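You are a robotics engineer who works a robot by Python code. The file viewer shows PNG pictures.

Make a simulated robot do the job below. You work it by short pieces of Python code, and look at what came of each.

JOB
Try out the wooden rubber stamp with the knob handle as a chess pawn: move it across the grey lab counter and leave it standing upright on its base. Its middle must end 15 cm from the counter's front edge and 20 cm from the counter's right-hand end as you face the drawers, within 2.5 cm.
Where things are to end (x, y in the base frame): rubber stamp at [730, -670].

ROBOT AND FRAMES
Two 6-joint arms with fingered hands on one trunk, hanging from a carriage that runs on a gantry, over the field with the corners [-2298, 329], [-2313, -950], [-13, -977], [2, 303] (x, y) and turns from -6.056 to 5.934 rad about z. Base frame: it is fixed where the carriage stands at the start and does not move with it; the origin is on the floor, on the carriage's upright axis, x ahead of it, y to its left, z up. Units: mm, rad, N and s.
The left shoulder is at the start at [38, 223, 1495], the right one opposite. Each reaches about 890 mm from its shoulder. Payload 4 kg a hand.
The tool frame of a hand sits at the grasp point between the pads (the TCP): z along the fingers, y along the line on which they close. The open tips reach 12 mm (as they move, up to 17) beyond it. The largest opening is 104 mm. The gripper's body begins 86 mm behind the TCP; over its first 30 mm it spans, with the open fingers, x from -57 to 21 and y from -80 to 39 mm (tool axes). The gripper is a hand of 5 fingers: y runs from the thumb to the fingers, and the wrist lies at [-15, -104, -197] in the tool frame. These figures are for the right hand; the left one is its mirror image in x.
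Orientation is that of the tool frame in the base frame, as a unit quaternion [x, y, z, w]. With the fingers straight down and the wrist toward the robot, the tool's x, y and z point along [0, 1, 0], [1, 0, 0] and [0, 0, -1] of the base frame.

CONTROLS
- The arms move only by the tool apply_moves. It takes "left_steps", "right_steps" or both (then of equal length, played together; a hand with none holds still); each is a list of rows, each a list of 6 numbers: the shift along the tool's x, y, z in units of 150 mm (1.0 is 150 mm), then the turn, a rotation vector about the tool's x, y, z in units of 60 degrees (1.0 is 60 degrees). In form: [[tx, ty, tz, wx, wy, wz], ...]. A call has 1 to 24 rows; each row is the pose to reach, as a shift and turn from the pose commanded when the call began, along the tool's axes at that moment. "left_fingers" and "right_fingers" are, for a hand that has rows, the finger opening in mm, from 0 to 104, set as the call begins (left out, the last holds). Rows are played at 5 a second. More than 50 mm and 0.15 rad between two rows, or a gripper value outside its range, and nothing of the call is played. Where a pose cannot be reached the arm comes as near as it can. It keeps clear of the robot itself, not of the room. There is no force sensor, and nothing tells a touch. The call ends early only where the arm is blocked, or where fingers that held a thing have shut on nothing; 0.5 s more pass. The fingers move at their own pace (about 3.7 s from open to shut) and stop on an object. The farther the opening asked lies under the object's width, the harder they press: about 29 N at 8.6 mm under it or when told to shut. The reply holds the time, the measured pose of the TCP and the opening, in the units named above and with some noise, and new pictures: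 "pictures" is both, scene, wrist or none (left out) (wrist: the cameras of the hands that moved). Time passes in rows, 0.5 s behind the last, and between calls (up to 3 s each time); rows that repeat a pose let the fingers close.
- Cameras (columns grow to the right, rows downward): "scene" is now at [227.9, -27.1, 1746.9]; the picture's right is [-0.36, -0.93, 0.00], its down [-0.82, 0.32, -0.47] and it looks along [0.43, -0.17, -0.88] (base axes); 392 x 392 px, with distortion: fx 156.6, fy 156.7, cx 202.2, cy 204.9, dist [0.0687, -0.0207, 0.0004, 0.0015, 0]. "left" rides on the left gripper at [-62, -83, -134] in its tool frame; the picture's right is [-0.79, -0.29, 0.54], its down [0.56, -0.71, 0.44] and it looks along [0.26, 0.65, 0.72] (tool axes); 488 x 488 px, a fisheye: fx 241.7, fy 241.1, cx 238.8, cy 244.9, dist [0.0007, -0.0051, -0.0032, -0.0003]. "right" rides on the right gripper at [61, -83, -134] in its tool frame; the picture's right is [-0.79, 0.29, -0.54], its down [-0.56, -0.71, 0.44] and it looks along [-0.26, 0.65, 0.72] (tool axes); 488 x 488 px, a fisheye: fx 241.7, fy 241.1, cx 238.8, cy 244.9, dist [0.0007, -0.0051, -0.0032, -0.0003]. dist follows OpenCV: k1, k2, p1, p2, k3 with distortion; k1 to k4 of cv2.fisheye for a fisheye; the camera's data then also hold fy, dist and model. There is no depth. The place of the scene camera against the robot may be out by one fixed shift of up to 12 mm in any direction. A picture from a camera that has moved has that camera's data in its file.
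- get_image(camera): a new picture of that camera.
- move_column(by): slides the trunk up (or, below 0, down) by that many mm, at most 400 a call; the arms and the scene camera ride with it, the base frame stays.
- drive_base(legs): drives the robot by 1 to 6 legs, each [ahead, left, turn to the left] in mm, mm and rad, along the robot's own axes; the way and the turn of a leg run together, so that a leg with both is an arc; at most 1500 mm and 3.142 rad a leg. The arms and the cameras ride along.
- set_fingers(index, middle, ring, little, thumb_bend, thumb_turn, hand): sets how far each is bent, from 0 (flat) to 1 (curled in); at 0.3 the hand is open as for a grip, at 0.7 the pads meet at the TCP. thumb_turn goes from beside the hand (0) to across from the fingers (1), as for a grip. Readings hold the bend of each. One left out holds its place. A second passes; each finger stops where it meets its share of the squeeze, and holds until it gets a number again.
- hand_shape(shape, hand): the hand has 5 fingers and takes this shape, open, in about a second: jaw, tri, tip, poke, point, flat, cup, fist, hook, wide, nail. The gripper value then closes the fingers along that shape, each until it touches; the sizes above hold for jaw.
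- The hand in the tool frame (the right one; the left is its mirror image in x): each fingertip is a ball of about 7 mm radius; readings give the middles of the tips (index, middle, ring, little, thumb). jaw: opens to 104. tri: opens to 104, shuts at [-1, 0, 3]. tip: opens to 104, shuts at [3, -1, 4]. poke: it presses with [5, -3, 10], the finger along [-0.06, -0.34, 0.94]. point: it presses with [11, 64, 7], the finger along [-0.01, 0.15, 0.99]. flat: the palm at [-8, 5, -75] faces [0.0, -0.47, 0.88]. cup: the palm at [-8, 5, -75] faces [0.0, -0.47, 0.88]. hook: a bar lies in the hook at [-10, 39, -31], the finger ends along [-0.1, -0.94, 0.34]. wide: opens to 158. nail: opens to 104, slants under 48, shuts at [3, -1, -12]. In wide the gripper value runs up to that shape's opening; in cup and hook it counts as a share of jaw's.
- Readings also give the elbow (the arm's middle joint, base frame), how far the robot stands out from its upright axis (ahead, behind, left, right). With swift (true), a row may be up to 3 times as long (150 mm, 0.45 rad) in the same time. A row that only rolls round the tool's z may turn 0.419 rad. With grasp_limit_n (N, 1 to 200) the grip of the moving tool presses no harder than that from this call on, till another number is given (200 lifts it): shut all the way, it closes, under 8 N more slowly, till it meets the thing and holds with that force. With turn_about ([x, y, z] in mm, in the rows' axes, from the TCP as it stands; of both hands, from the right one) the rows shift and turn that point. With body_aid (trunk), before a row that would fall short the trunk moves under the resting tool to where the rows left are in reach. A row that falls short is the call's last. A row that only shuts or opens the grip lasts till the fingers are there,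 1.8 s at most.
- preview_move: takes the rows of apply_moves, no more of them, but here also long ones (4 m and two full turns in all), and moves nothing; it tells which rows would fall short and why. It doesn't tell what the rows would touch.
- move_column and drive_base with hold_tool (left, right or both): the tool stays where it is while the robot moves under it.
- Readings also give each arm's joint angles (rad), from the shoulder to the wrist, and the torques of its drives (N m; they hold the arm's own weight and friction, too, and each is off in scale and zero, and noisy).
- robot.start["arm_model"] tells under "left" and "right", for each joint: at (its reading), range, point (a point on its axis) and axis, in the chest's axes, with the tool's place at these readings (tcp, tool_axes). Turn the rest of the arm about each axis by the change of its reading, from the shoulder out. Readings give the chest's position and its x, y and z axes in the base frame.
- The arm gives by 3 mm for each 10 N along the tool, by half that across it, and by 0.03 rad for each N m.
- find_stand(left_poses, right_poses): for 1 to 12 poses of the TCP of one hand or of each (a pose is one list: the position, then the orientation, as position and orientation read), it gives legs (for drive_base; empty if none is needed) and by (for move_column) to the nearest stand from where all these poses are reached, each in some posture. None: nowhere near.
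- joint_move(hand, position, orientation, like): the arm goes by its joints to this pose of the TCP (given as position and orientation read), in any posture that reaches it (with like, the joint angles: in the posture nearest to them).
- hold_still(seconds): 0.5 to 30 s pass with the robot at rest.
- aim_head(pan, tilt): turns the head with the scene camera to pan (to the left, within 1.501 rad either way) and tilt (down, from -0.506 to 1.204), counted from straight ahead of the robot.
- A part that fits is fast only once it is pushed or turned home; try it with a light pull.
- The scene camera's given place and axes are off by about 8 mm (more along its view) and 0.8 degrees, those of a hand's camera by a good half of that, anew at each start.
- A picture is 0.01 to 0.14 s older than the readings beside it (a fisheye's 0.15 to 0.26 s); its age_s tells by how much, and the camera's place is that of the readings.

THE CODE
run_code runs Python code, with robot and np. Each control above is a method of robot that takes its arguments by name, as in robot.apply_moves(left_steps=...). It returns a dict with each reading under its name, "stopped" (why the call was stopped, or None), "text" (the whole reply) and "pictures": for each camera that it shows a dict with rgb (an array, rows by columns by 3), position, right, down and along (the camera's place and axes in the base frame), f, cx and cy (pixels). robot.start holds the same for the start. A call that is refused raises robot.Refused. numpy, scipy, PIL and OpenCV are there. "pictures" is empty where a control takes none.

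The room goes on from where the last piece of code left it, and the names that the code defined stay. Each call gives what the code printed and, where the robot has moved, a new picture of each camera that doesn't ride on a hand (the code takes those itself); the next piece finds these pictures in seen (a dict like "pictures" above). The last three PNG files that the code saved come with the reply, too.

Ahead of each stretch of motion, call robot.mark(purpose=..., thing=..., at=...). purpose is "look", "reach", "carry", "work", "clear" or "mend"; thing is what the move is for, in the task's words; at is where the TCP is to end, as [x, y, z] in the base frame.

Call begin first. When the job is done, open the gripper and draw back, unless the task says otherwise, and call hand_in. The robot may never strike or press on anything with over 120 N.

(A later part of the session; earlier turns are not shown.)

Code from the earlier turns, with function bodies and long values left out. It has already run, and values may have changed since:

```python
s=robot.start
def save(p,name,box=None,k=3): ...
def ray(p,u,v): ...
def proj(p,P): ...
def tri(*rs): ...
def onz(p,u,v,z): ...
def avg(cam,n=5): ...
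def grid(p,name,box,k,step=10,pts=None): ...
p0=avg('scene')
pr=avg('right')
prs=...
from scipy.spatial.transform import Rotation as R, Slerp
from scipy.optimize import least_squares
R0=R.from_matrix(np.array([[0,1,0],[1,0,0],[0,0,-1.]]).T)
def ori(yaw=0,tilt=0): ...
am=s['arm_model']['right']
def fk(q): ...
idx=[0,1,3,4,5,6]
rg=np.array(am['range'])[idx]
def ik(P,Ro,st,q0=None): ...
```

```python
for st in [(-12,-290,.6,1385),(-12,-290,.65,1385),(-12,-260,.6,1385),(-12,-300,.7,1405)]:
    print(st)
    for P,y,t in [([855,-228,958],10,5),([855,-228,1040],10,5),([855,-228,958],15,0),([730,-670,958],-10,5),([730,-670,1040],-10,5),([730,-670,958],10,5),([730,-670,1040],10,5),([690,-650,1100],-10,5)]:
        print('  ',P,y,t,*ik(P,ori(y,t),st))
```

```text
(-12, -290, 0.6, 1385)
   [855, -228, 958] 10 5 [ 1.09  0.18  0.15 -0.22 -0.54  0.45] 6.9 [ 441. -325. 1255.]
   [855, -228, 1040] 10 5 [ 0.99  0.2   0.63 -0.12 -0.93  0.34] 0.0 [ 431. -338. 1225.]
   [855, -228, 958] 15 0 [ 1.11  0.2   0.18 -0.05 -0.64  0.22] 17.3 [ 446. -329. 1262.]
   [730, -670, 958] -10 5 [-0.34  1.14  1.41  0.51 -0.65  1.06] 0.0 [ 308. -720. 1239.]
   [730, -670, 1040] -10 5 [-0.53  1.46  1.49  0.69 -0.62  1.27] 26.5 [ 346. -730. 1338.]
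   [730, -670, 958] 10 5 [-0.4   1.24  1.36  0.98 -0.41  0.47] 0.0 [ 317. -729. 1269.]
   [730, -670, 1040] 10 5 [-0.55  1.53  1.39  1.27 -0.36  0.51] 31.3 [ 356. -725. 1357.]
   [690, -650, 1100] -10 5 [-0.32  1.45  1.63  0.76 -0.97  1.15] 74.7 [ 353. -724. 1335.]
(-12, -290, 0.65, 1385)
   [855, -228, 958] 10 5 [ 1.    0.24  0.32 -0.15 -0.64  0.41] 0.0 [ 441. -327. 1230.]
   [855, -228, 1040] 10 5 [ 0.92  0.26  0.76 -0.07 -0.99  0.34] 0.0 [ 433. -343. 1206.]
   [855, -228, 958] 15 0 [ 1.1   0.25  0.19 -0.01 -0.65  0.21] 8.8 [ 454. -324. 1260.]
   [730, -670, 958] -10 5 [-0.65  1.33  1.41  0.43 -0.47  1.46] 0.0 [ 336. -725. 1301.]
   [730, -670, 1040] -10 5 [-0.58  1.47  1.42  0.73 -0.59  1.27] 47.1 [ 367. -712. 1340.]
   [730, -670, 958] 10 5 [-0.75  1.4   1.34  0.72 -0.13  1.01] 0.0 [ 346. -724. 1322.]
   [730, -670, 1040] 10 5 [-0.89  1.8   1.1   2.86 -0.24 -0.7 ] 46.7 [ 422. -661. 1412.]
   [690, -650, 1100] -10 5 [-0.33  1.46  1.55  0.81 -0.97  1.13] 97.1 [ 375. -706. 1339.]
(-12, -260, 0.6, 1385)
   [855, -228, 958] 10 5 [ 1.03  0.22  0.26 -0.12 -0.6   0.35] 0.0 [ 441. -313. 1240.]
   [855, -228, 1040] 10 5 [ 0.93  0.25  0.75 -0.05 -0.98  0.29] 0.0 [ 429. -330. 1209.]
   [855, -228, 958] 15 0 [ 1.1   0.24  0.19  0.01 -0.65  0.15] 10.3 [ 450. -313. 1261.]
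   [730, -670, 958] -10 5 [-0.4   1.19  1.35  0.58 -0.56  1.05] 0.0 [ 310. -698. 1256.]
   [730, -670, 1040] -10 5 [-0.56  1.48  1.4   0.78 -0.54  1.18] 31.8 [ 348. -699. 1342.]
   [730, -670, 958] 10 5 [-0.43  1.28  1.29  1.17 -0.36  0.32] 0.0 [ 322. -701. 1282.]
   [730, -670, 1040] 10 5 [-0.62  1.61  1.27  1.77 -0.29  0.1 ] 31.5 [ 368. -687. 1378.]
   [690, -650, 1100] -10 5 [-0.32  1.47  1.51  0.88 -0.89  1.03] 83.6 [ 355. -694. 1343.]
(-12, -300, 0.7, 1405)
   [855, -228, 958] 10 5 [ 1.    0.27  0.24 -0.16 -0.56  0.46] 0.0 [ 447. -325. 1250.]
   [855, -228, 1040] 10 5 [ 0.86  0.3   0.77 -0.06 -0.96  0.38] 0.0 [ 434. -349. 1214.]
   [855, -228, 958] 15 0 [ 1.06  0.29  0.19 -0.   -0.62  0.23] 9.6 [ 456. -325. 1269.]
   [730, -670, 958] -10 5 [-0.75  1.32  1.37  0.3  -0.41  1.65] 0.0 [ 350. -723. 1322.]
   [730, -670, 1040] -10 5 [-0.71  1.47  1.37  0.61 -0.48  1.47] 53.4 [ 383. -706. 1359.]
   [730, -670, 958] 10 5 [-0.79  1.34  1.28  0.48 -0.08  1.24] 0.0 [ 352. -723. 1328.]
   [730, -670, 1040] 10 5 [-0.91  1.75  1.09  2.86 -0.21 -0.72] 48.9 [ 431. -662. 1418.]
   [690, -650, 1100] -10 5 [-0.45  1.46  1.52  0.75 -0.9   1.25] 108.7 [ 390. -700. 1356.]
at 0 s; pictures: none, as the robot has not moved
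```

```python
for st in [(-10,-200,.45,1320),(-10,-220,.5,1340),(-10,-200,.42,1280),(-10,-200,.5,1360),(-10,-250,.48,1310)]:
    print(st)
    for P,y,t in [([860,-228,955],10,10),([855,-228,1040],10,10),([730,-670,958],-10,10),([730,-670,1030],-10,10),([730,-670,1030],10,10),([730,-670,1030],-25,10),([730,-640,1080],-10,10)]:
        print('  ',P,y,t,*ik(P,ori(y,t),st))
```

```text
(-10, -200, 0.45, 1320)
   [860, -228, 955] 10 10 [ 0.97  0.16  0.59 -0.07 -0.76  0.21] 0.0 [ 414. -302. 1153.]
   [855, -228, 1040] 10 10 [ 0.97  0.17  0.87 -0.04 -1.04  0.18] 0.0 [ 415. -306. 1153.]
   [730, -670, 958] -10 10 [-0.08  1.13  1.35  0.66 -0.68  0.69] 0.0 [ 274. -656. 1171.]
   [730, -670, 1030] -10 10 [-0.36  1.48  1.46  0.81 -0.58  0.99] 5.8 [ 287. -684. 1279.]
   [730, -670, 1030] 10 10 [-0.38  1.57  1.35  1.59 -0.39  0.09] 4.2 [ 298. -681. 1310.]
   [730, -670, 1030] -25 10 [-0.11  1.26  1.5   0.56 -0.95  1.1 ] 0.0 [ 283. -670. 1213.]
   [730, -640, 1080] -10 10 [-0.18  1.47  1.55  0.85 -0.79  0.92] 14.4 [ 293. -681. 1280.]
(-10, -220, 0.5, 1340)
   [860, -228, 955] 10 10 [ 0.94  0.18  0.58 -0.09 -0.72  0.27] 0.0 [ 416. -311. 1163.]
   [855, -228, 1040] 10 10 [ 0.92  0.19  0.89 -0.05 -1.01  0.23] 0.0 [ 416. -317. 1159.]
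   [730, -670, 958] -10 10 [-0.26  1.18  1.37  0.58 -0.59  0.92] 0.0 [ 281. -678. 1206.]
   [730, -670, 1030] -10 10 [-0.45  1.47  1.44  0.72 -0.54  1.12] 18.7 [ 307. -691. 1297.]
   [730, -670, 1030] 10 10 [-0.47  1.58  1.32  1.64 -0.32  0.1 ] 18.2 [ 322. -685. 1330.]
   [730, -670, 1030] -25 10 [-0.41  1.44  1.52  0.55 -0.8   1.43] 6.1 [ 304. -691. 1287.]
   [730, -640, 1080] -10 10 [-0.25  1.46  1.53  0.79 -0.78  1.01] 29.9 [ 314. -687. 1297.]
(-10, -200, 0.42, 1280)
   [860, -228, 955] 10 10 [ 1.01  0.13  0.65 -0.07 -0.85  0.19] 0.0 [ 414. -303. 1124.]
   [855, -228, 1040] 10 10 [ 1.04  0.13  0.86 -0.06 -1.1   0.16] 0.0 [ 419. -302. 1135.]
   [730, -670, 958] -10 10 [-0.01  1.16  1.41  0.7  -0.78  0.66] 0.0 [ 272. -663. 1142.]
   [730, -670, 1030] -10 10 [-0.22  1.48  1.51  0.88 -0.7   0.87] 2.7 [ 278. -691. 1242.]
   [730, -670, 1030] 10 10 [-0.23  1.56  1.39  1.51 -0.53  0.12] 1.7 [ 284. -690. 1270.]
   [730, -670, 1030] -25 10 [ 0.08  1.2   1.52  0.56 -1.09  0.95] 0.0 [ 285. -664. 1160.]
   [730, -640, 1080] -10 10 [-0.06  1.47  1.6   0.89 -0.9   0.84] 5.2 [ 283. -688. 1243.]
(-10, -200, 0.5, 1360)
   [860, -228, 955] 10 10 [ 0.92  0.21  0.54 -0.05 -0.67  0.24] 0.0 [ 417. -301. 1180.]
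   [855, -228, 1040] 10 10 [ 0.88  0.23  0.9  -0.01 -0.98  0.21] 0.0 [ 413. -311. 1170.]
   [730, -670, 958] -10 10 [-0.2   1.12  1.28  0.62 -0.55  0.78] 0.0 [ 281. -649. 1208.]
   [730, -670, 1030] -10 10 [-0.54  1.48  1.38  0.7  -0.42  1.18] 11.6 [ 305. -672. 1318.]
   [730, -670, 1030] 10 10 [-0.77  1.81  1.13  2.86 -0.23 -0.84] 4.5 [ 361. -633. 1397.]
   [730, -670, 1030] -25 10 [-0.49  1.45  1.46  0.53 -0.7   1.47] 1.4 [ 302. -673. 1309.]
   [730, -640, 1080] -10 10 [-0.33  1.47  1.47  0.8  -0.66  1.01] 28.0 [ 312. -669. 1318.]
(-10, -250, 0.48, 1310)
   [860, -228, 955] 10 10 [ 1.01  0.11  0.53 -0.16 -0.75  0.31] 0.0 [ 418. -323. 1154.]
   [855, -228, 1040] 10 10 [ 1.01  0.12  0.82 -0.12 -1.03  0.25] 0.0 [ 418. -325. 1154.]
   [730, -670, 958] -10 10 [-0.2   1.19  1.49  0.55 -0.72  0.94] 0.0 [ 280. -710. 1177.]
   [730, -670, 1030] -10 10 [-0.32  1.46  1.56  0.72 -0.71  1.09] 15.1 [ 301. -725. 1264.]
   [730, -670, 1030] 10 10 [-0.32  1.53  1.44  1.32 -0.47  0.35] 19.9 [ 309. -723. 1288.]
   [730, -670, 1030] -25 10 [-0.23  1.37  1.63  0.55 -0.99  1.31] 0.0 [ 296. -722. 1236.]
   [730, -640, 1080] -10 10 [-0.15  1.45  1.65  0.76 -0.92  1.02] 18.6 [ 307. -721. 1264.]
at 0 s; pictures: none, as the robot has not moved
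```

```python
for st in [(-8,-150,.36,1310),(-8,-130,.38,1330),(-8,-160,.33,1290)]:
    print(st)
    for P,y,t in [([690,-330,1110],14,8),([862,-228,955],10,12),([850,-228,1040],10,12),([730,-670,958],-15,12),([730,-670,1030],-15,12),([730,-670,1030],0,12),([730,-670,1030],-25,12),([715,-655,1080],-15,12)]:
        print('  ',P,y,t,*ik(P,ori(y,t),st))
    print('  high',*ik([690,-330,1110],ori(14,8),st[:3]+(1495,)))
```

```text
(-8, -150, 0.36, 1310)
   [690, -330, 1110] 14 8 [-0.66  2.29  1.89  0.48 -0.33  1.91] 0.0 [ 352. -529. 1470.]
   [862, -228, 955] 10 12 [ 1.    0.13  0.56 -0.01 -0.72  0.11] 0.0 [ 408. -281. 1152.]
   [850, -228, 1040] 10 12 [ 0.97  0.14  0.91  0.   -1.03  0.11] 0.0 [ 403. -285. 1141.]
   [730, -670, 958] -15 12 [ 0.21  0.97  1.21  0.58 -0.78  0.47] 0.0 [ 274. -584. 1125.]
   [730, -670, 1030] -15 12 [ 0.19  1.11  1.34  0.67 -0.89  0.55] 0.0 [ 272. -612. 1164.]
   [730, -670, 1030] 0 12 [ 0.2   1.17  1.27  1.05 -0.79  0.12] 0.0 [ 272. -622. 1185.]
   [730, -670, 1030] -25 12 [ 0.25  1.03  1.34  0.46 -1.01  0.72] 0.0 [ 281. -595. 1146.]
   [715, -655, 1080] -15 12 [-0.02  1.35  1.52  0.78 -0.85  0.8 ] 0.0 [ 253. -649. 1235.]
  high [ 0.29  0.38  1.66  0.28 -1.17  0.15] 0.0 [ 266. -422. 1198.]
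(-8, -130, 0.38, 1330)
   [690, -330, 1110] 14 8 [-0.66  2.17  1.89  0.47 -0.36  1.82] 0.0 [ 350. -534. 1464.]
   [862, -228, 955] 10 12 [ 0.96  0.19  0.58  0.05 -0.69  0.08] 0.0 [ 409. -272. 1161.]
   [850, -228, 1040] 10 12 [ 0.91  0.2   0.95  0.05 -1.01  0.09] 0.0 [ 402. -281. 1147.]
   [730, -670, 958] -15 12 [ 0.19  0.98  1.11  0.65 -0.69  0.42] 0.0 [ 279. -564. 1149.]
   [730, -670, 1030] -15 12 [ 0.12  1.15  1.27  0.73 -0.78  0.54] 0.0 [ 272. -596. 1193.]
   [730, -670, 1030] 0 12 [ 0.15  1.2   1.19  1.14 -0.72  0.03] 0.0 [ 276. -602. 1210.]
   [730, -670, 1030] -25 12 [ 0.17  1.08  1.28  0.51 -0.9   0.74] 0.0 [ 278. -582. 1174.]
   [715, -655, 1080] -15 12 [-0.24  1.48  1.45  0.85 -0.65  0.91] 4.3 [ 259. -632. 1292.]
  high [ 0.24  0.48  1.68  0.35 -1.13  0.2 ] 0.0 [ 265. -432. 1205.]
(-8, -160, 0.33, 1290)
   [690, -330, 1110] 14 8 [-0.66  2.4   1.87  0.5  -0.28  1.98] 0.0 [ 347. -519. 1473.]
   [862, -228, 955] 10 12 [ 1.06  0.09  0.52 -0.05 -0.73  0.12] 0.0 [ 409. -284. 1149.]
   [850, -228, 1040] 10 12 [ 1.03  0.09  0.86 -0.04 -1.04  0.11] 0.0 [ 404. -286. 1139.]
   [730, -670, 958] -15 12 [ 0.29  0.92  1.25  0.54 -0.86  0.45] 0.0 [ 275. -589. 1100.]
   [730, -670, 1030] -15 12 [ 0.32  1.03  1.36  0.62 -1.    0.48] 0.0 [ 278. -609. 1131.]
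   [730, -670, 1030] 0 12 [ 0.32  1.1   1.3   0.96 -0.91  0.11] 0.0 [ 275. -623. 1152.]
   [730, -670, 1030] -25 12 [ 0.37  0.95  1.36  0.41 -1.11  0.65] 0.0 [ 288. -591. 1115.]
   [715, -655, 1080] -15 12 [ 0.25  1.16  1.52  0.69 -1.08  0.61] 0.0 [ 264. -636. 1165.]
  high [ 0.34  0.3   1.63  0.23 -1.18  0.1 ] 0.0 [ 265. -409. 1195.]
at 0 s; pictures: none, as the robot has not moved
```

```python
robot.mark(purpose='reach',thing='rubber stamp',at=[850,-228,962])
th=0.357;d=np.array([-4,-152,0.])
v=R.from_euler('z',-th/2-0.003).apply(d)*(th/2)/np.sin(th/2)
r=robot.drive_base(legs=[[float(v[0]),float(v[1]),th]]);print(r['text']);last=r
p1=avg('scene',3);pr1=avg('right',3)
save(pr1,'a.png',None,2)
```

```text
t: 1.7
left_position: [405.8, 450.6, 1123.4]
left_orientation: [0.572, 0.82, -0.001, -0.001]
left_grip_width: 103.9
left_shape: jaw
left_bend: [0.3, 0.3, 0.3, 0.3, 0.3, 0.98]
left_fingertips: [[-10.6, 58.7, 2.5], [8.9, 59.0, 3.6], [31.0, 59.1, 0.2], [54.9, 56.0, -17.3], [0.1, -59.4, 2.0]]
left_joint angles: [0.421, 0.422, 0.0, 1.566, 0.422, -1.34, -0.002]
left_joint torques: [10.67, 7.1, 0.55, 5.56, -0.69, 0.79, 0.11]
left_elbow: [54.3, 256.2, 1221.4]
right_position: [551.4, -434.4, 1122.7]
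right_orientation: [0.572, 0.82, 0.001, 0.0]
right_grip_width: 103.7
right_shape: jaw
right_bend: [0.3, 0.3, 0.3, 0.3, 0.3, 0.98]
right_fingertips: [[10.7, 57.4, 2.9], [-10.1, 58.2, 4.0], [-30.7, 58.5, -0.1], [-55.2, 55.5, -18.1], [0.8, -58.8, 1.6]]
right_joint angles: [-0.489, 1.276, 0.0, 2.107, 0.62, -0.771, 0.773]
right_joint torques: [6.19, 12.08, -0.39, 2.93, -1.28, 0.71, -0.01]
right_elbow: [203.6, -664.0, 1391.9]
trunk travel left (down, up): [-668.0, 132.0]
robot x, y, heading: [-5.3, -151.0, 0.355]
stands out: [670.0, 94.0, 487.0, 629.0]
chest position: [-6.1, -152.1, 1494.3]
chest axes: [[0.9388, 0.3446, 0.0], [-0.3446, 0.9388, -0.0002], [-0.0001, 0.0001, 1.0]]
head pan, tilt: [-0.372, 1.086]
at 2 s; pictures: scene, a.png
```

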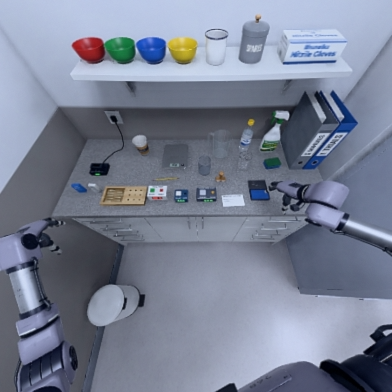

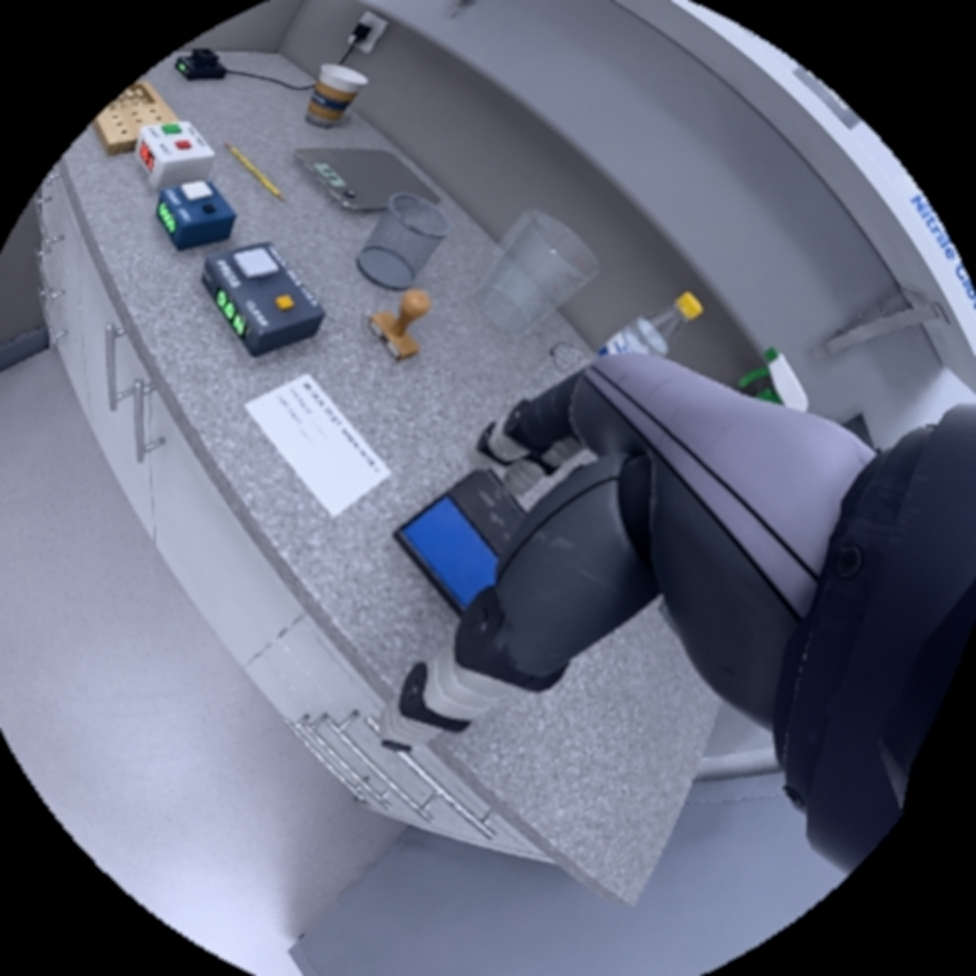

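```python
def pose(r): return np.array(r['right_position'],float),R.from_quat(r['right_orientation'])
cmd=pose(last)
def rows_for(ps,c):
    P,Rc=c
    return [np.r_[Rc.inv().apply(np.array(p)-P)/150,(Rc.inv()*o).as_rotvec()/np.radians(60)].tolist() for p,o in ps]
def bez(ctrl,o1,n,ease=True):
    pts=[cmd[0]]+[np.array(c,float) for c in ctrl];sl=Slerp([0,1],R.concatenate([cmd[1],o1]));out=[]
    for i in range(1,n+1):
        t=i/n
        if ease: t=.35*t+.65*(3*t*t-2*t**3)
        q=list(pts)
        while len(q)>1: q=[(1-t)*a+t*b for a,b in zip(q,q[1:])]
        out.append((q[0],sl(min(t,1))))
    return out
def play(ps,**kw):
    global cmd,last
    r=robot.apply_moves(right_steps=rows_for(ps,cmd),**kw);last=r;cmd=(np.array(ps[-1][0],float),ps[-1][1])
    p,o=pose(r)
    print('stopped',r['stopped'],'pos',p,'err',(p-cmd[0]).round(1),'ang',np.degrees((o*cmd[1].inv()).as_rotvec()).round(2),'grip',r['right_grip_width'],'tips',r['right_fingertips'],'q',r['right_joint angles'],'chest',r['chest position'])
    return r
robot.mark(purpose='reach',thing='rubber stamp',at=[850,-228,962])
r=robot.hand_shape(shape='tri',hand='right');print(r['right_fingertips'],r['right_bend'])
ps=bez([[760,-270,1125],[815,-236,1090]],ori(8,12),11)
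print(robot.preview_move(right_steps=rows_for(ps,cmd))['text'])
r=play(ps,right_fingers=76)
if not r['stopped']:
    r=robot.move_column(by=-185,hold_tool='right');print(r['text']);last=r
pr2=avg('right',4);save(pr2,'a.png',None,2)
```

```text
[[10.7, 57.4, 2.9], [-10.1, 58.2, 4.0], [-25.6, -7.3, -52.5], [-42.3, -11.3, -57.3], [0.8, -58.8, 1.6]] [0.3, 0.3, 0.93, 0.93, 0.3, 0.98]
every row is in reach
right fingertips at the last pose, as now bent (base frame): [[869.0, -217.0, 1099.0], [873.0, -238.0, 1098.0], [799.0, -264.0, 1140.0], [797.0, -281.0, 1143.0], [757.0, -244.0, 1075.0]]
stopped None pos [ 812.5 -235.7 1088.7] err [-2.5  0.3 -1.3] ang [-0.2  -0.07  0.14] grip 75.9 tips [[10.4, 44.8, 4.0], [-10.0, 44.8, 4.6], [-26.5, -7.1, -54.2], [-42.2, -10.0, -62.5], [0.4, -45.7, 2.8]] q [0.738, 0.105, 0.0, 0.89, -0.077, -0.787, 0.202] chest [-6.3, -152.5, 1494.3]
t: 8.6
left_position: [405.0, 450.3, 938.0]
left_orientation: [0.572, 0.82, -0.001, -0.001]
left_grip_width: 103.9
left_shape: jaw
left_bend: [0.3, 0.3, 0.3, 0.3, 0.3, 0.98]
left_fingertips: [[-10.6, 58.7, 2.5], [8.9, 59.0, 3.6], [31.0, 59.1, 0.2], [54.9, 56.0, -17.3], [0.1, -59.4, 2.0]]
left_joint angles: [0.421, 0.422, 0.0, 1.566, 0.422, -1.34, -0.002]
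left_joint torques: [9.9, 6.77, 0.52, 5.59, -0.64, 0.98, 0.1]
left_elbow: [53.0, 254.5, 1034.9]
right_position: [812.7, -236.1, 1089.6]
right_orientation: [0.651, 0.751, 0.078, 0.071]
right_grip_width: 75.9
right_shape: tri
right_bend: [0.41, 0.41, 0.95, 0.96, 0.41, 0.99]
right_fingertips: [[10.4, 44.8, 4.0], [-10.0, 44.8, 4.6], [-26.5, -7.1, -54.2], [-42.2, -10.0, -62.5], [0.4, -45.7, 2.8]]
right_joint angles: [0.895, 0.126, 0.0, 1.216, -0.037, -1.265, 0.141]
right_joint torques: [20.54, 2.83, -0.35, 7.16, -0.9, 1.06, -0.05]
right_elbow: [392.3, -289.5, 1118.8]
trunk travel left (down, up): [-483.0, 317.0]
robot x, y, heading: [-5.3, -151.5, 0.355]
stands out: [802.0, 94.0, 487.0, 422.0]
chest position: [-6.0, -154.1, 1310.9]
chest axes: [[0.9386, 0.345, 0.0], [-0.345, 0.9386, 0.0], [0.0, 0.0, 1.0]]
head pan, tilt: [-0.372, 1.086]
at 9 s; pictures: scene, a.png
```

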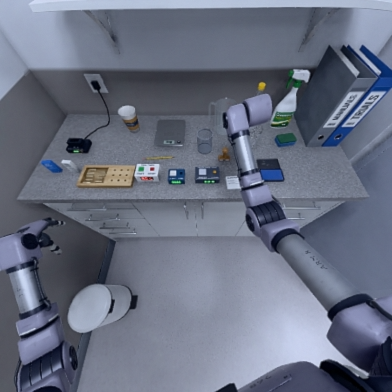

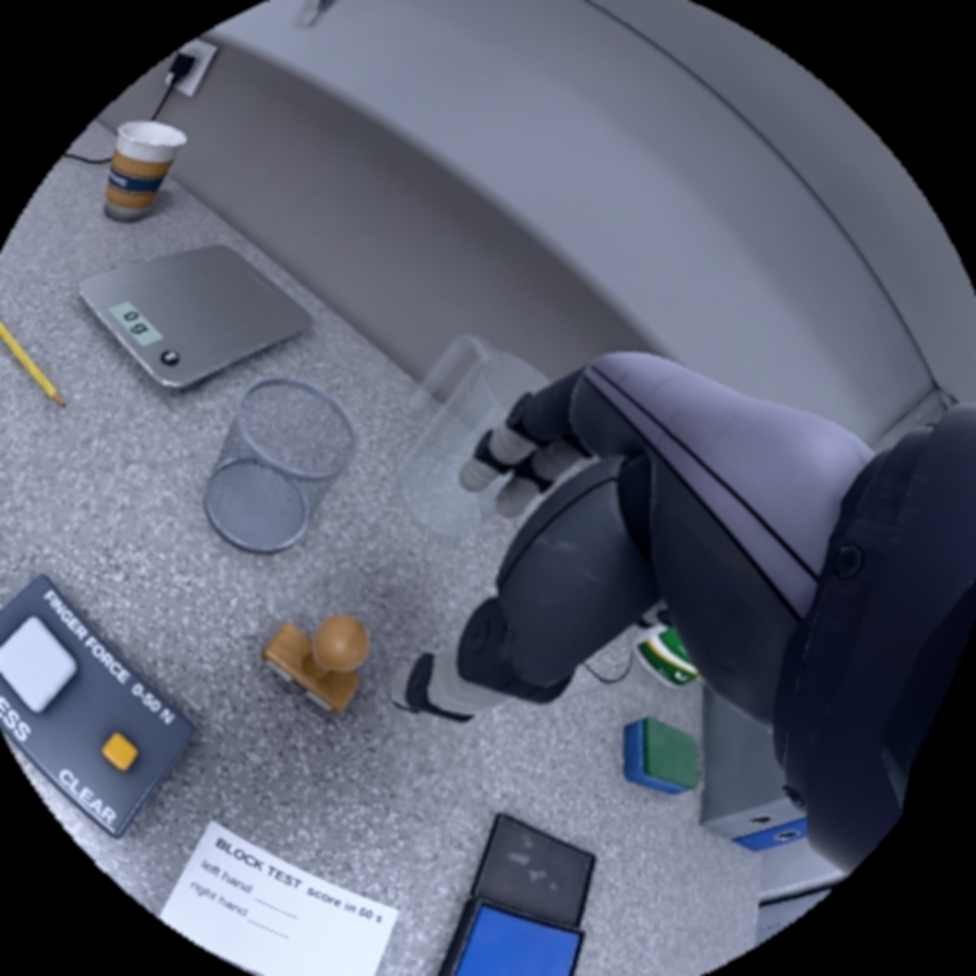

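```python
p2=avg('scene',3)
grid(pr1,'a.png',(110,125,230,265),8)
grid(pr2,'b.png',(120,295,200,370),13)
grid(pr2,'c.png',(30,350,310,488),4)
```

```text
at 9 s; pictures: a.png, b.png, c.png
```

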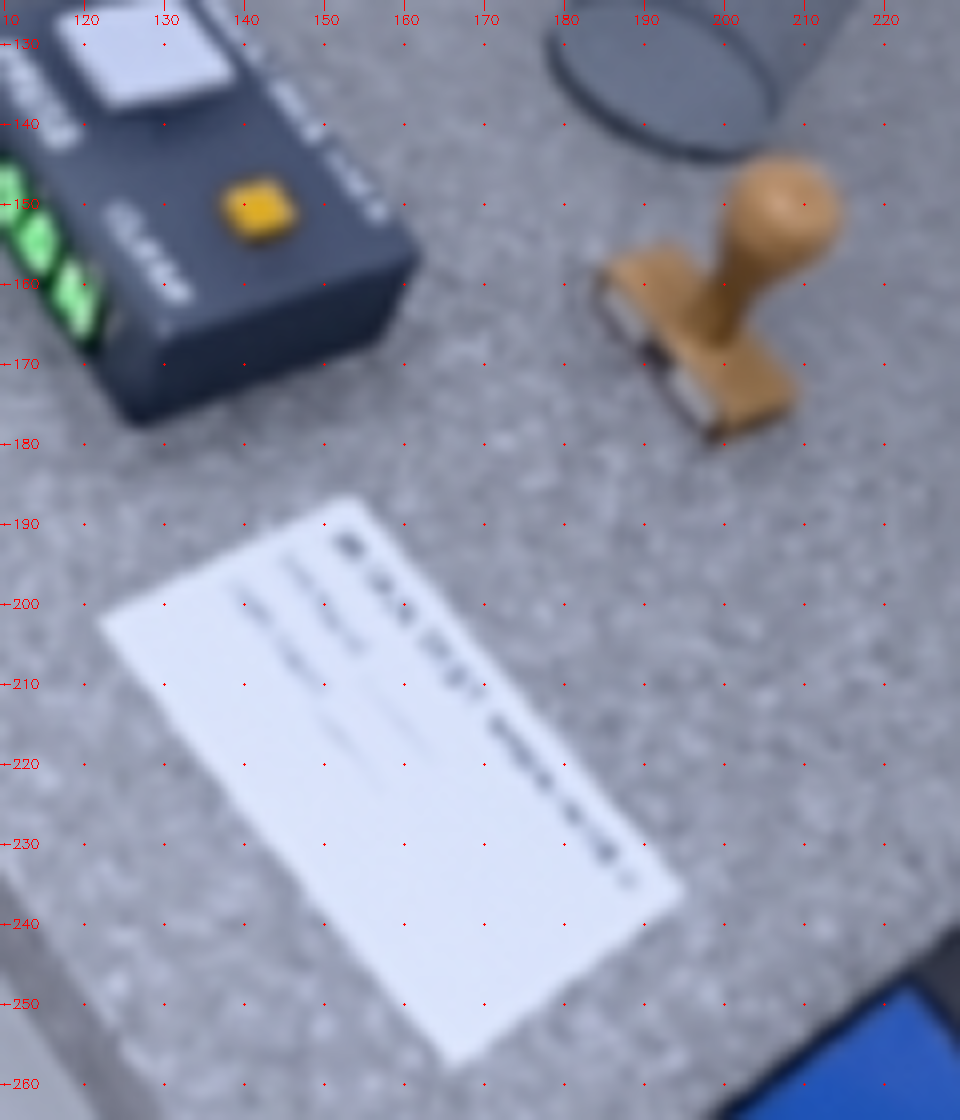

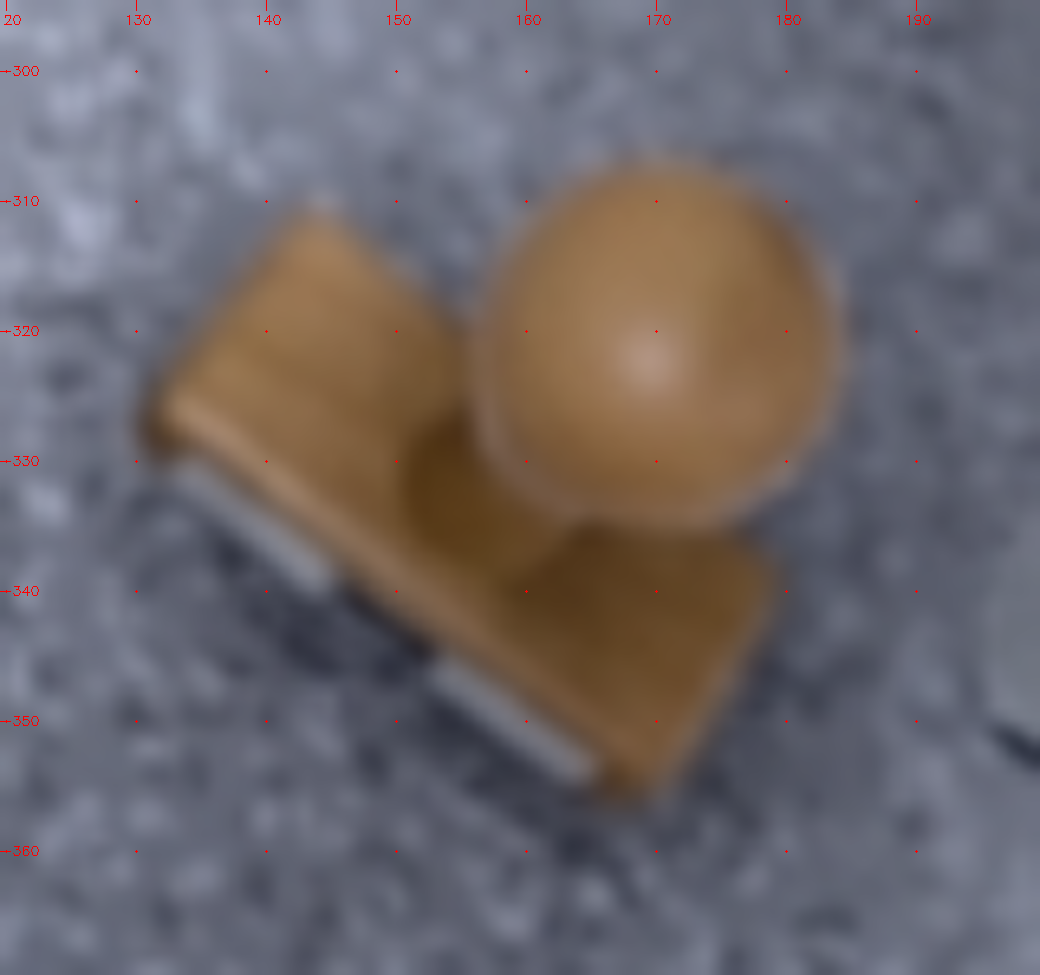

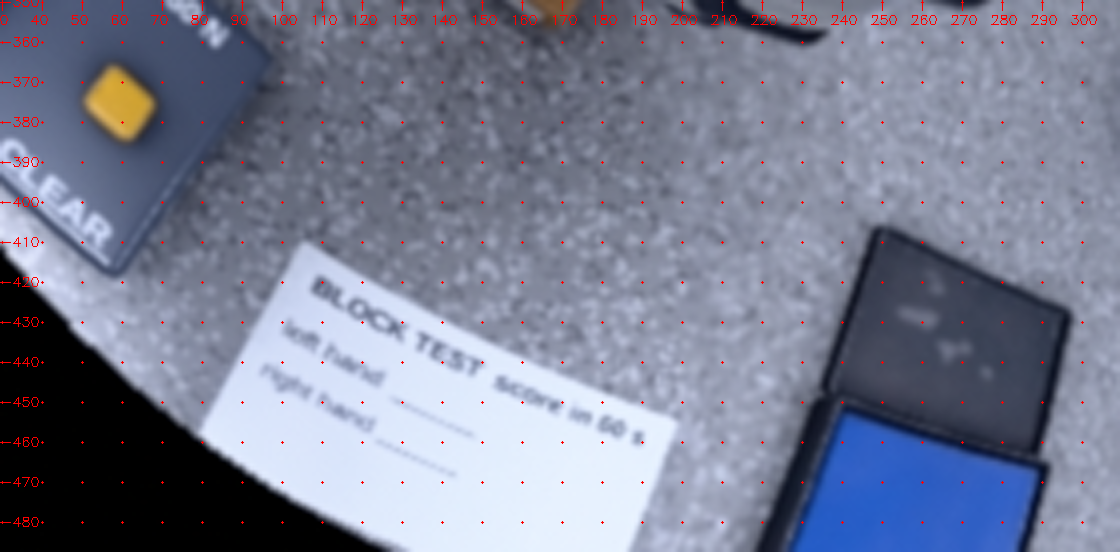

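```python
obs={'knob':[(176,107.8),(207.3,151.7),(170.2,321)],'c1':[(137.5,145.8),(153.3,186),(105.3,409.3)],'c2':[(185.5,178.5),(195.3,236),(199.3,455)],
'ybtn':[(122,118.3),(142,150.5),(59.5,375.3)],'pad1':[(220.5,166.5),None,(248.5,405.5)],'basefr':[(179.8,126.8),(209.8,174.3),(180,338)]}
cams=[pr,pr1,pr2]
for k,o in obs.items():
    print(k,tri(*[ray(c,*q) for c,q in zip(cams,o) if q]),tri(ray(pr,*o[0]),ray(pr2,*o[2])))
def corr(p,x):
    M=np.stack([p['right'],p['down'],p['along']],1);M2=M@R.from_rotvec(x[:3]).as_matrix()
    q=dict(p);q['right'],q['down'],q['along']=M2.T;q['position']=p['position']+M@x[3:];return q
def fit():
    ks=list(obs);X0=[tri(*[ray(c,*q) for c,q in zip(cams,obs[k]) if q])[0] for k in ks]
    def f(x):
        cs=[corr(c,x[:6]) for c in cams];e=[x[:3]/0.006,x[3:6]/3]
        for i,k in enumerate(ks):
            for c,q in zip(cs,obs[k]):
                if q: e.append((proj(c,x[6+3*i:9+3*i])[0]-q)/0.8)
        return np.concatenate(e)
    o=least_squares(f,np.r_[np.zeros(6),np.ravel(X0)],x_scale='jac');print(o.x[:6].round(4),o.cost)
    X={k:o.x[6+3*i:9+3*i].round(1) for i,k in enumerate(ks)};print(X);return o.x[:6],X
cx6,X=fit()
D=np.linalg.norm(X['knob']-pr2['position']);print('dia',D*28.3/241.4)
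P,Ro=pose(last);tips=P+Ro.apply(last['right_fingertips'])
grid(pr2,'a.png',(180,190,300,370),6,10,proj(corr(pr2,cx6),tips[[0,1,4]]))
grid(p2,'b.png',(185,110,385,215),6,10,proj(p2,[X['knob'],[730,-670,X['c1'][2]],[580,-870,X['c1'][2]]]))
```

```text
knob (array([ 835.2, -224.8,  969.3]), [3.4, 1.5, 1.9]) (array([ 836.3, -225.3,  968.8]), [2.6, 2.6])
c1 (array([ 717.7, -223.1,  909.4]), [2.2, 2.0, 0.5]) (array([ 718.5, -223.7,  909.5]), [1.2, 1.2])
c2 (array([ 722.9, -350.8,  906.2]), [3.3, 2.3, 1.1]) (array([ 723.8, -352.1,  905.4]), [2.1, 2.1])
ybtn (array([ 713.5, -166.3,  952.8]), [2.5, 2.0, 0.7]) (array([ 714.4, -166.9,  952.3]), [1.5, 1.5])
pad1 (array([ 823.1, -396.5,  911.4]), [4.2, 4.2]) (array([ 823.1, -396.5,  911.4]), [4.2, 4.2])
basefr (array([ 850.5, -253.6,  921.3]), [2.0, 1.3, 0.8]) (array([ 851.2, -254. ,  921.2]), [1.4, 1.4])
[-7.6000e-03 -3.0000e-03 -7.6000e-03  2.8850e-01  3.7122e+00 -2.8178e+00] 6.3223302197954965
{'knob': array([ 830.5, -227.4,  963.8]), 'c1': array([ 711.2, -227. ,  905.2]), 'c2': array([ 716.2, -355. ,  904. ]), 'ybtn': array([ 707.5, -169. ,  948. ]), 'pad1': array([ 815.9, -399.4,  908. ]), 'basefr': array([ 845.3, -257.2,  916.1])}
dia 32.36511226378604
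at 9 s; pictures: a.png, b.png
```

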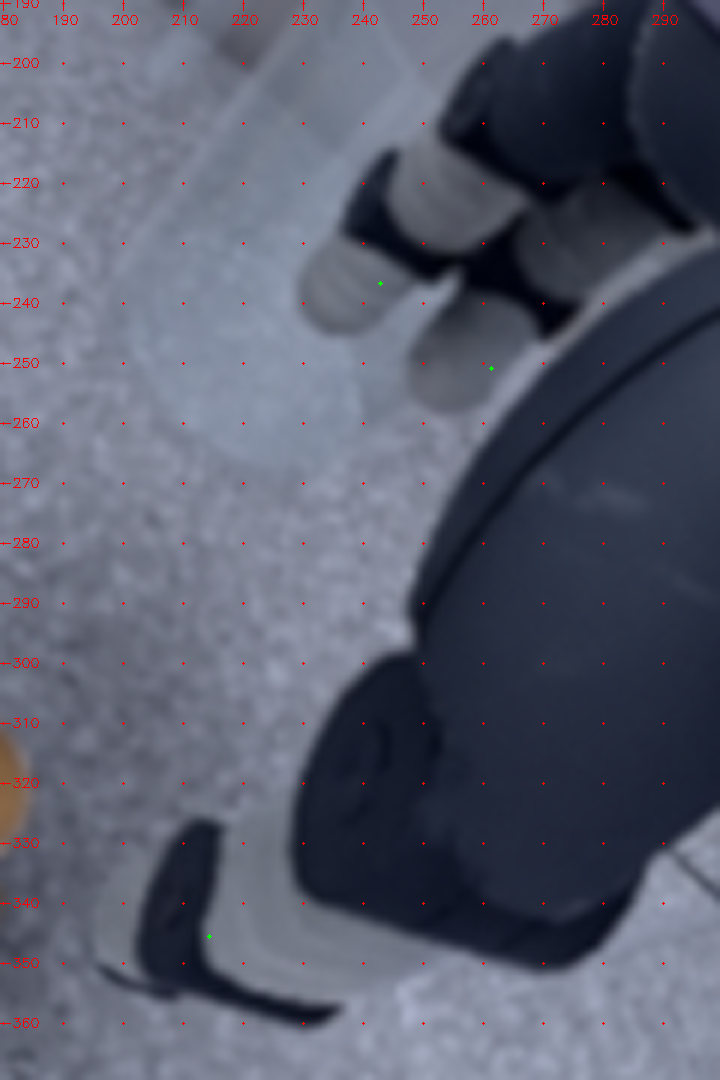

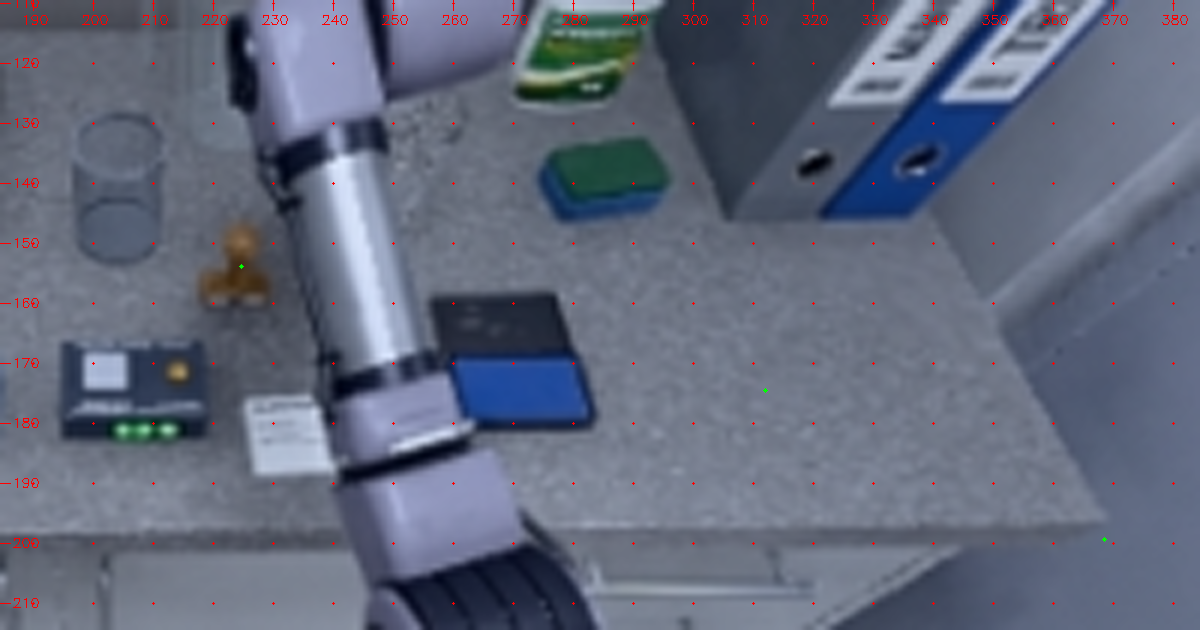

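```python
print('raw tips',proj(pr2,tips[[0,1,4]]))
tips2=tips.copy()
def fit():
    ks=list(obs);X0=[tri(*[ray(c,*q) for c,q in zip(cams,obs[k]) if q])[0] for k in ks]
    def f(x):
        cs=[corr(c,x[:6]) for c in cams];e=[x[:3]/0.006,x[3:6]/3,((proj(cs[2],tips2[:2])-[[237,237.5],[255.3,250.5]])/1.2).ravel()]
        for i,k in enumerate(ks):
            for c,q in zip(cs,obs[k]):
                if q: e.append((proj(c,x[6+3*i:9+3*i])[0]-q)/1.0)
        return np.concatenate(e)
    o=least_squares(f,np.r_[np.zeros(6),np.ravel(X0)],x_scale='jac');print(o.x[:6].round(4),o.cost)
    X={k:o.x[6+3*i:9+3*i].round(1) for i,k in enumerate(ks)};print(X);return o.x[:6],X
cx6,X=fit()
print(proj(corr(pr2,cx6),tips[[0,1,4]]))
print('cam in tool',Ro.inv().apply(pr2['position']-P))
```

```text
raw tips [[242.46094995 243.01173003]
 [261.37119435 257.09911479]
 [214.65303191 354.7592946 ]]
[-4.8000e-03 -2.0000e-03 -7.2000e-03  4.7262e+00  3.9465e+00 -2.5856e+00] 6.7916354246316475
{'knob': array([ 831.8, -230.5,  968. ]), 'c1': array([ 713.3, -230.2,  909.1]), 'c2': array([ 718.4, -357.7,  907.5]), 'ybtn': array([ 709.4, -172.5,  951.9]), 'pad1': array([ 818.1, -402.4,  911.2]), 'basefr': array([ 846.8, -260.2,  920.5])}
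[[237.13025228 237.01735842]
 [255.91133871 251.226465  ]
 [207.02740285 345.80523431]]
cam in tool [  61.5773562   -82.27442105 -133.24447022]
at 9 s; pictures: none, as the robot has not moved
```

```python
st=(-6,-153,.353,1310)
for P_,y,t in [([835,-230,965],6,8),([730,-670,963],-12,8),([730,-670,1030],-12,8),([722,-665,1070],-12,8),([780,-450,1035],-3,8),([745,-600,1035],-10,8)]: print(P_,*ik(P_,ori(y,t),st))
robot.mark(purpose='reach',thing='rubber stamp',at=[832,-230,968])
cmd=pose(last)
Og=ori(6,8)
r=play(bez([[829,-231,1055],[831,-230,1015]],Og,5),right_fingers=66)
pr3=avg('right',4);P,Ro=pose(last);tips=P+Ro.apply(last['right_fingertips'])
grid(pr3,'a.png',(140,210,290,370),7,10,proj(corr(pr3,cx6),np.r_[tips[[0,1,4]],[X['knob']]]))
```

```text
[835, -230, 965] [ 0.91  0.1   0.8  -0.09 -0.94  0.22] 0.0 [ 392. -282. 1124.]
[730, -670, 963] [ 0.3   0.96  1.18  0.68 -0.87  0.32] 0.0 [ 288. -583. 1130.]
[730, -670, 1030] [ 0.31  1.07  1.29  0.74 -0.99  0.37] 0.0 [ 287. -604. 1161.]
[722, -665, 1070] [ 0.26  1.17  1.39  0.81 -1.03  0.46] 0.0 [ 278. -624. 1187.]
[780, -450, 1035] [ 0.63  0.56  1.37  0.28 -1.27  0.27] 0.0 [ 356. -451. 1091.]
[745, -600, 1035] [ 0.4   0.92  1.38  0.58 -1.12  0.4 ] 0.0 [ 306. -568. 1131.]
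stopped None pos [ 830.8 -230.2 1013.8] err [-0.2 -0.2 -1.2] ang [ 0.08  0.04 -0.14] grip 67.2 tips [[8.8, 39.8, 4.0], [-9.4, 40.2, 4.0], [-26.5, -7.1, -54.2], [-42.2, -10.0, -62.5], [0.2, -41.1, 2.7]] q [0.925, 0.106, 0.0, 0.93, -0.079, -1.086, 0.199] chest [-6.1, -154.1, 1310.9]
at 10 s; pictures: scene, a.png
```

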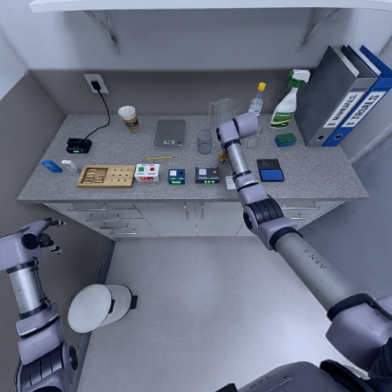

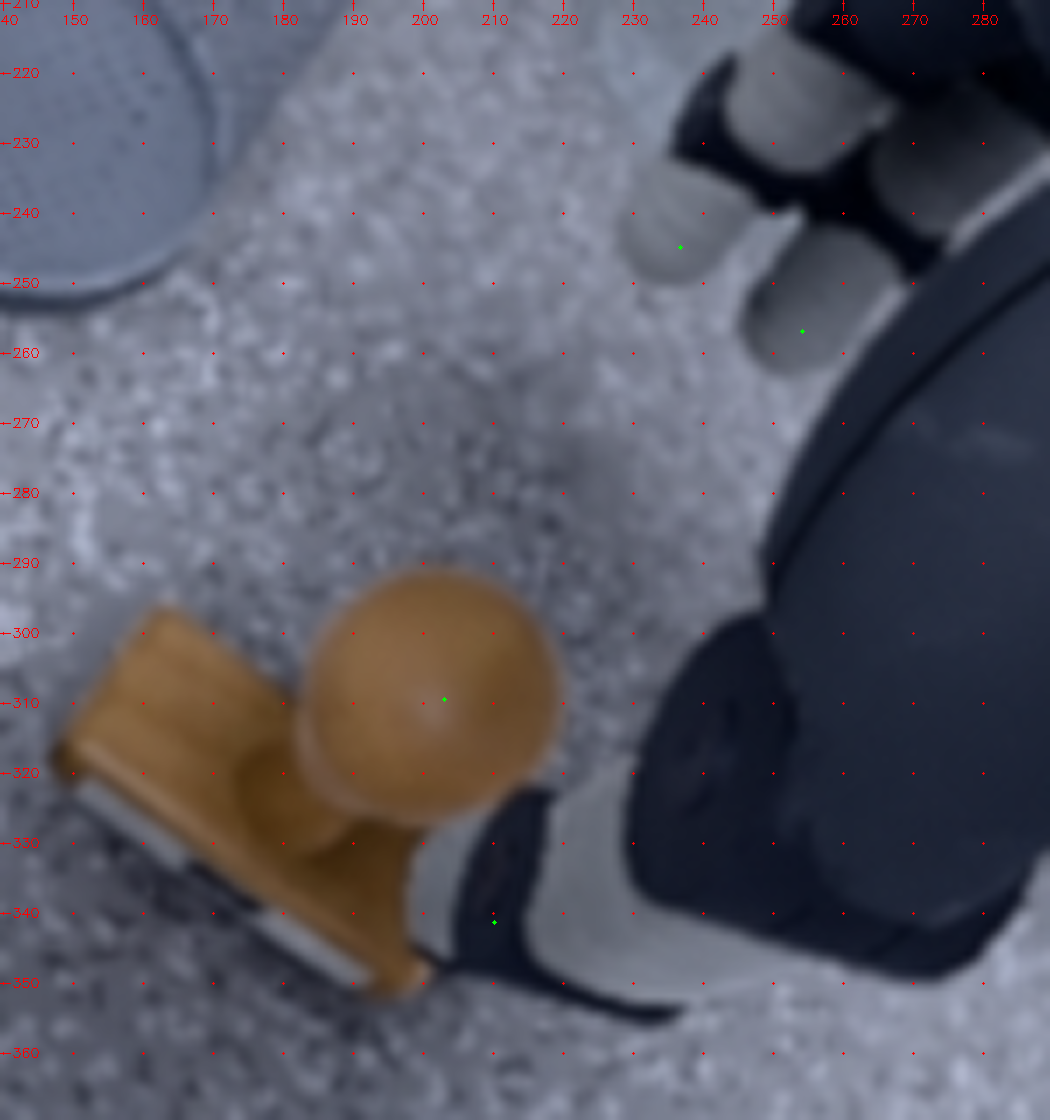

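```python
robot.mark(purpose='reach',thing='rubber stamp',at=[832,-230,969])
r=play(bez([[832,-229.5,969]],Og,4))
if not r['stopped']:
    r=play([cmd,cmd],right_fingers=0,grasp_limit_n=12)
pr4=avg('right',3);P,Ro=pose(last);tips=P+Ro.apply(last['right_fingertips']);Pg,Rg=P,Ro
grid(pr4,'a.png',(150,220,300,370),7,10,proj(corr(pr4,cx6),np.r_[tips[[0,1,4]],[X['knob']]]))
```

```text
stopped None pos [ 833.4 -230.2  968.2] err [ 1.4 -0.7 -0.8] ang [-0.08  0.04 -0.24] grip 67.2 tips [[8.8, 39.8, 4.0], [-9.4, 40.2, 4.0], [-26.5, -7.1, -54.2], [-42.2, -10.0, -62.5], [0.2, -41.1, 2.7]] q [0.906, 0.103, 0.0, 0.815, -0.089, -0.953, 0.216] chest [-6.0, -154.1, 1310.9]
stopped None pos [ 833.2 -230.   968.1] err [ 1.2 -0.5 -0.9] ang [-0.08  0.04 -0.24] grip 20.2 tips [[6.9, 15.7, 4.1], [-10.0, 15.0, 4.2], [-25.5, -7.3, -62.3], [-42.2, -10.1, -66.7], [-0.3, -19.6, 3.6]] q [0.906, 0.103, 0.0, 0.815, -0.089, -0.953, 0.216] chest [-6.0, -154.1, 1310.9]
at 14 s; pictures: scene, a.png
```

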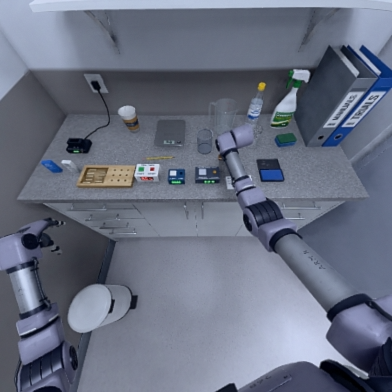

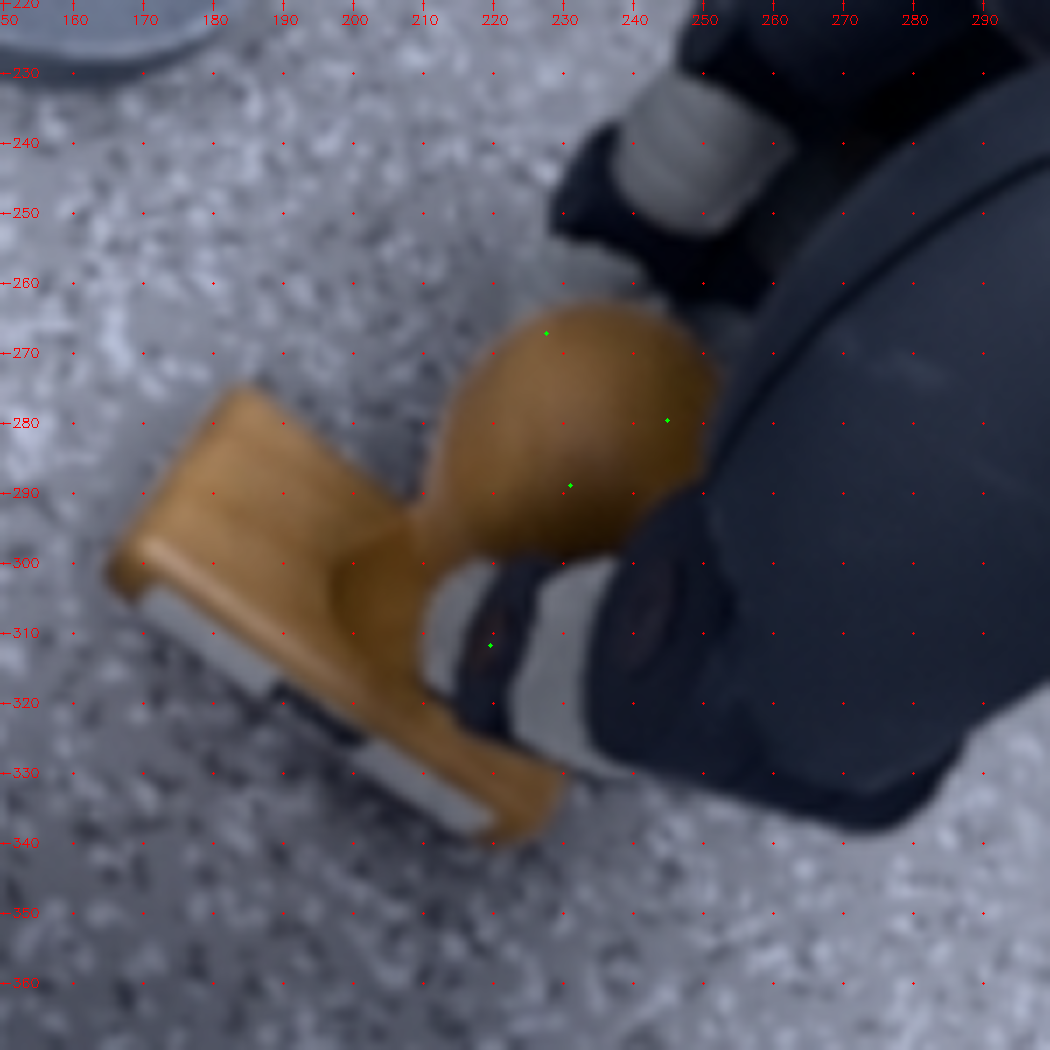

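```python
C=lambda p:corr(p,cx6)
cor={'FL':[(161.8,114.3),(193,154.5),(144,310),(162.5,295.5),(184,274)],'NL':[(155.5,118.5),(185,158),(131.7,324.7),(149.5,315),(168,296.5)],'NR':[(173.5,131.8),(200.5,178.5),(169.5,355),(196,351.5),(225,339.5)],'K':[(176,107.8),(207.3,151.7),(170.2,321),(201,309),(232.5,283.5)]}
W={}
for k,o in cor.items():
    W[k],e=tri(*[ray(C(c),*q) for c,q in zip([pr,pr1,pr2,pr3],o)])
    print(k,W[k],e,'pred3',proj(C(pr3),W[k]).round(1),o[3],'pred4',proj(C(pr4),W[k]).round(1),o[4],onz(C(pr3),*o[3],W[k][2]),onz(C(pr4),*o[4],W[k][2]))
p4=avg('scene',4);pl4=avg('left',4)
grid(p4,'a.png',(200,130,250,175),18)
print(proj(pl4,[832,-230,940]))
u,v=proj(pl4,[832,-230,940])[0].astype(int)
save(pl4,'b.png',None,2)
```

```text
FL [ 845.9 -199.5  921.8] [1.6, 2.1, 1.4, 0.8] pred3 [[163.2 295.8]] (162.5, 295.5) pred4 [[178.8 276.8]] (184, 274) [ 845.7 -198.7  921.8] [ 851.9 -201.9  921.8]
NL [ 820.6 -199.4  918.4] [1.2, 1.3, 0.3, 0.2] pred3 [[149.6 315.2]] (149.5, 315) pred4 [[162.9 299.2]] (168, 296.5) [ 820.8 -199.2  918.4] [ 825.6 -201.6  918.4]
NR [ 818.2 -259.4  916.8] [0.4, 0.5, 1.2, 1.2] pred3 [[197.2 351.3]] (196, 351.5) pred4 [[218.5 342.3]] (225, 339.5) [ 817.3 -258.3  916.8] [ 824.2 -264.   916.8]
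K [ 832.4 -230.3  967.3] [1.8, 0.7, 0.4, 1.4] pred3 [[202.7 309.1]] (201, 309) pred4 [[230.5 288.5]] (232.5, 283.5) [ 831.5 -228.9  967.3] [ 837.4 -230.1  967.3]
[[486.01498207  19.07376257]]
at 14 s; pictures: a.png, b.png
```

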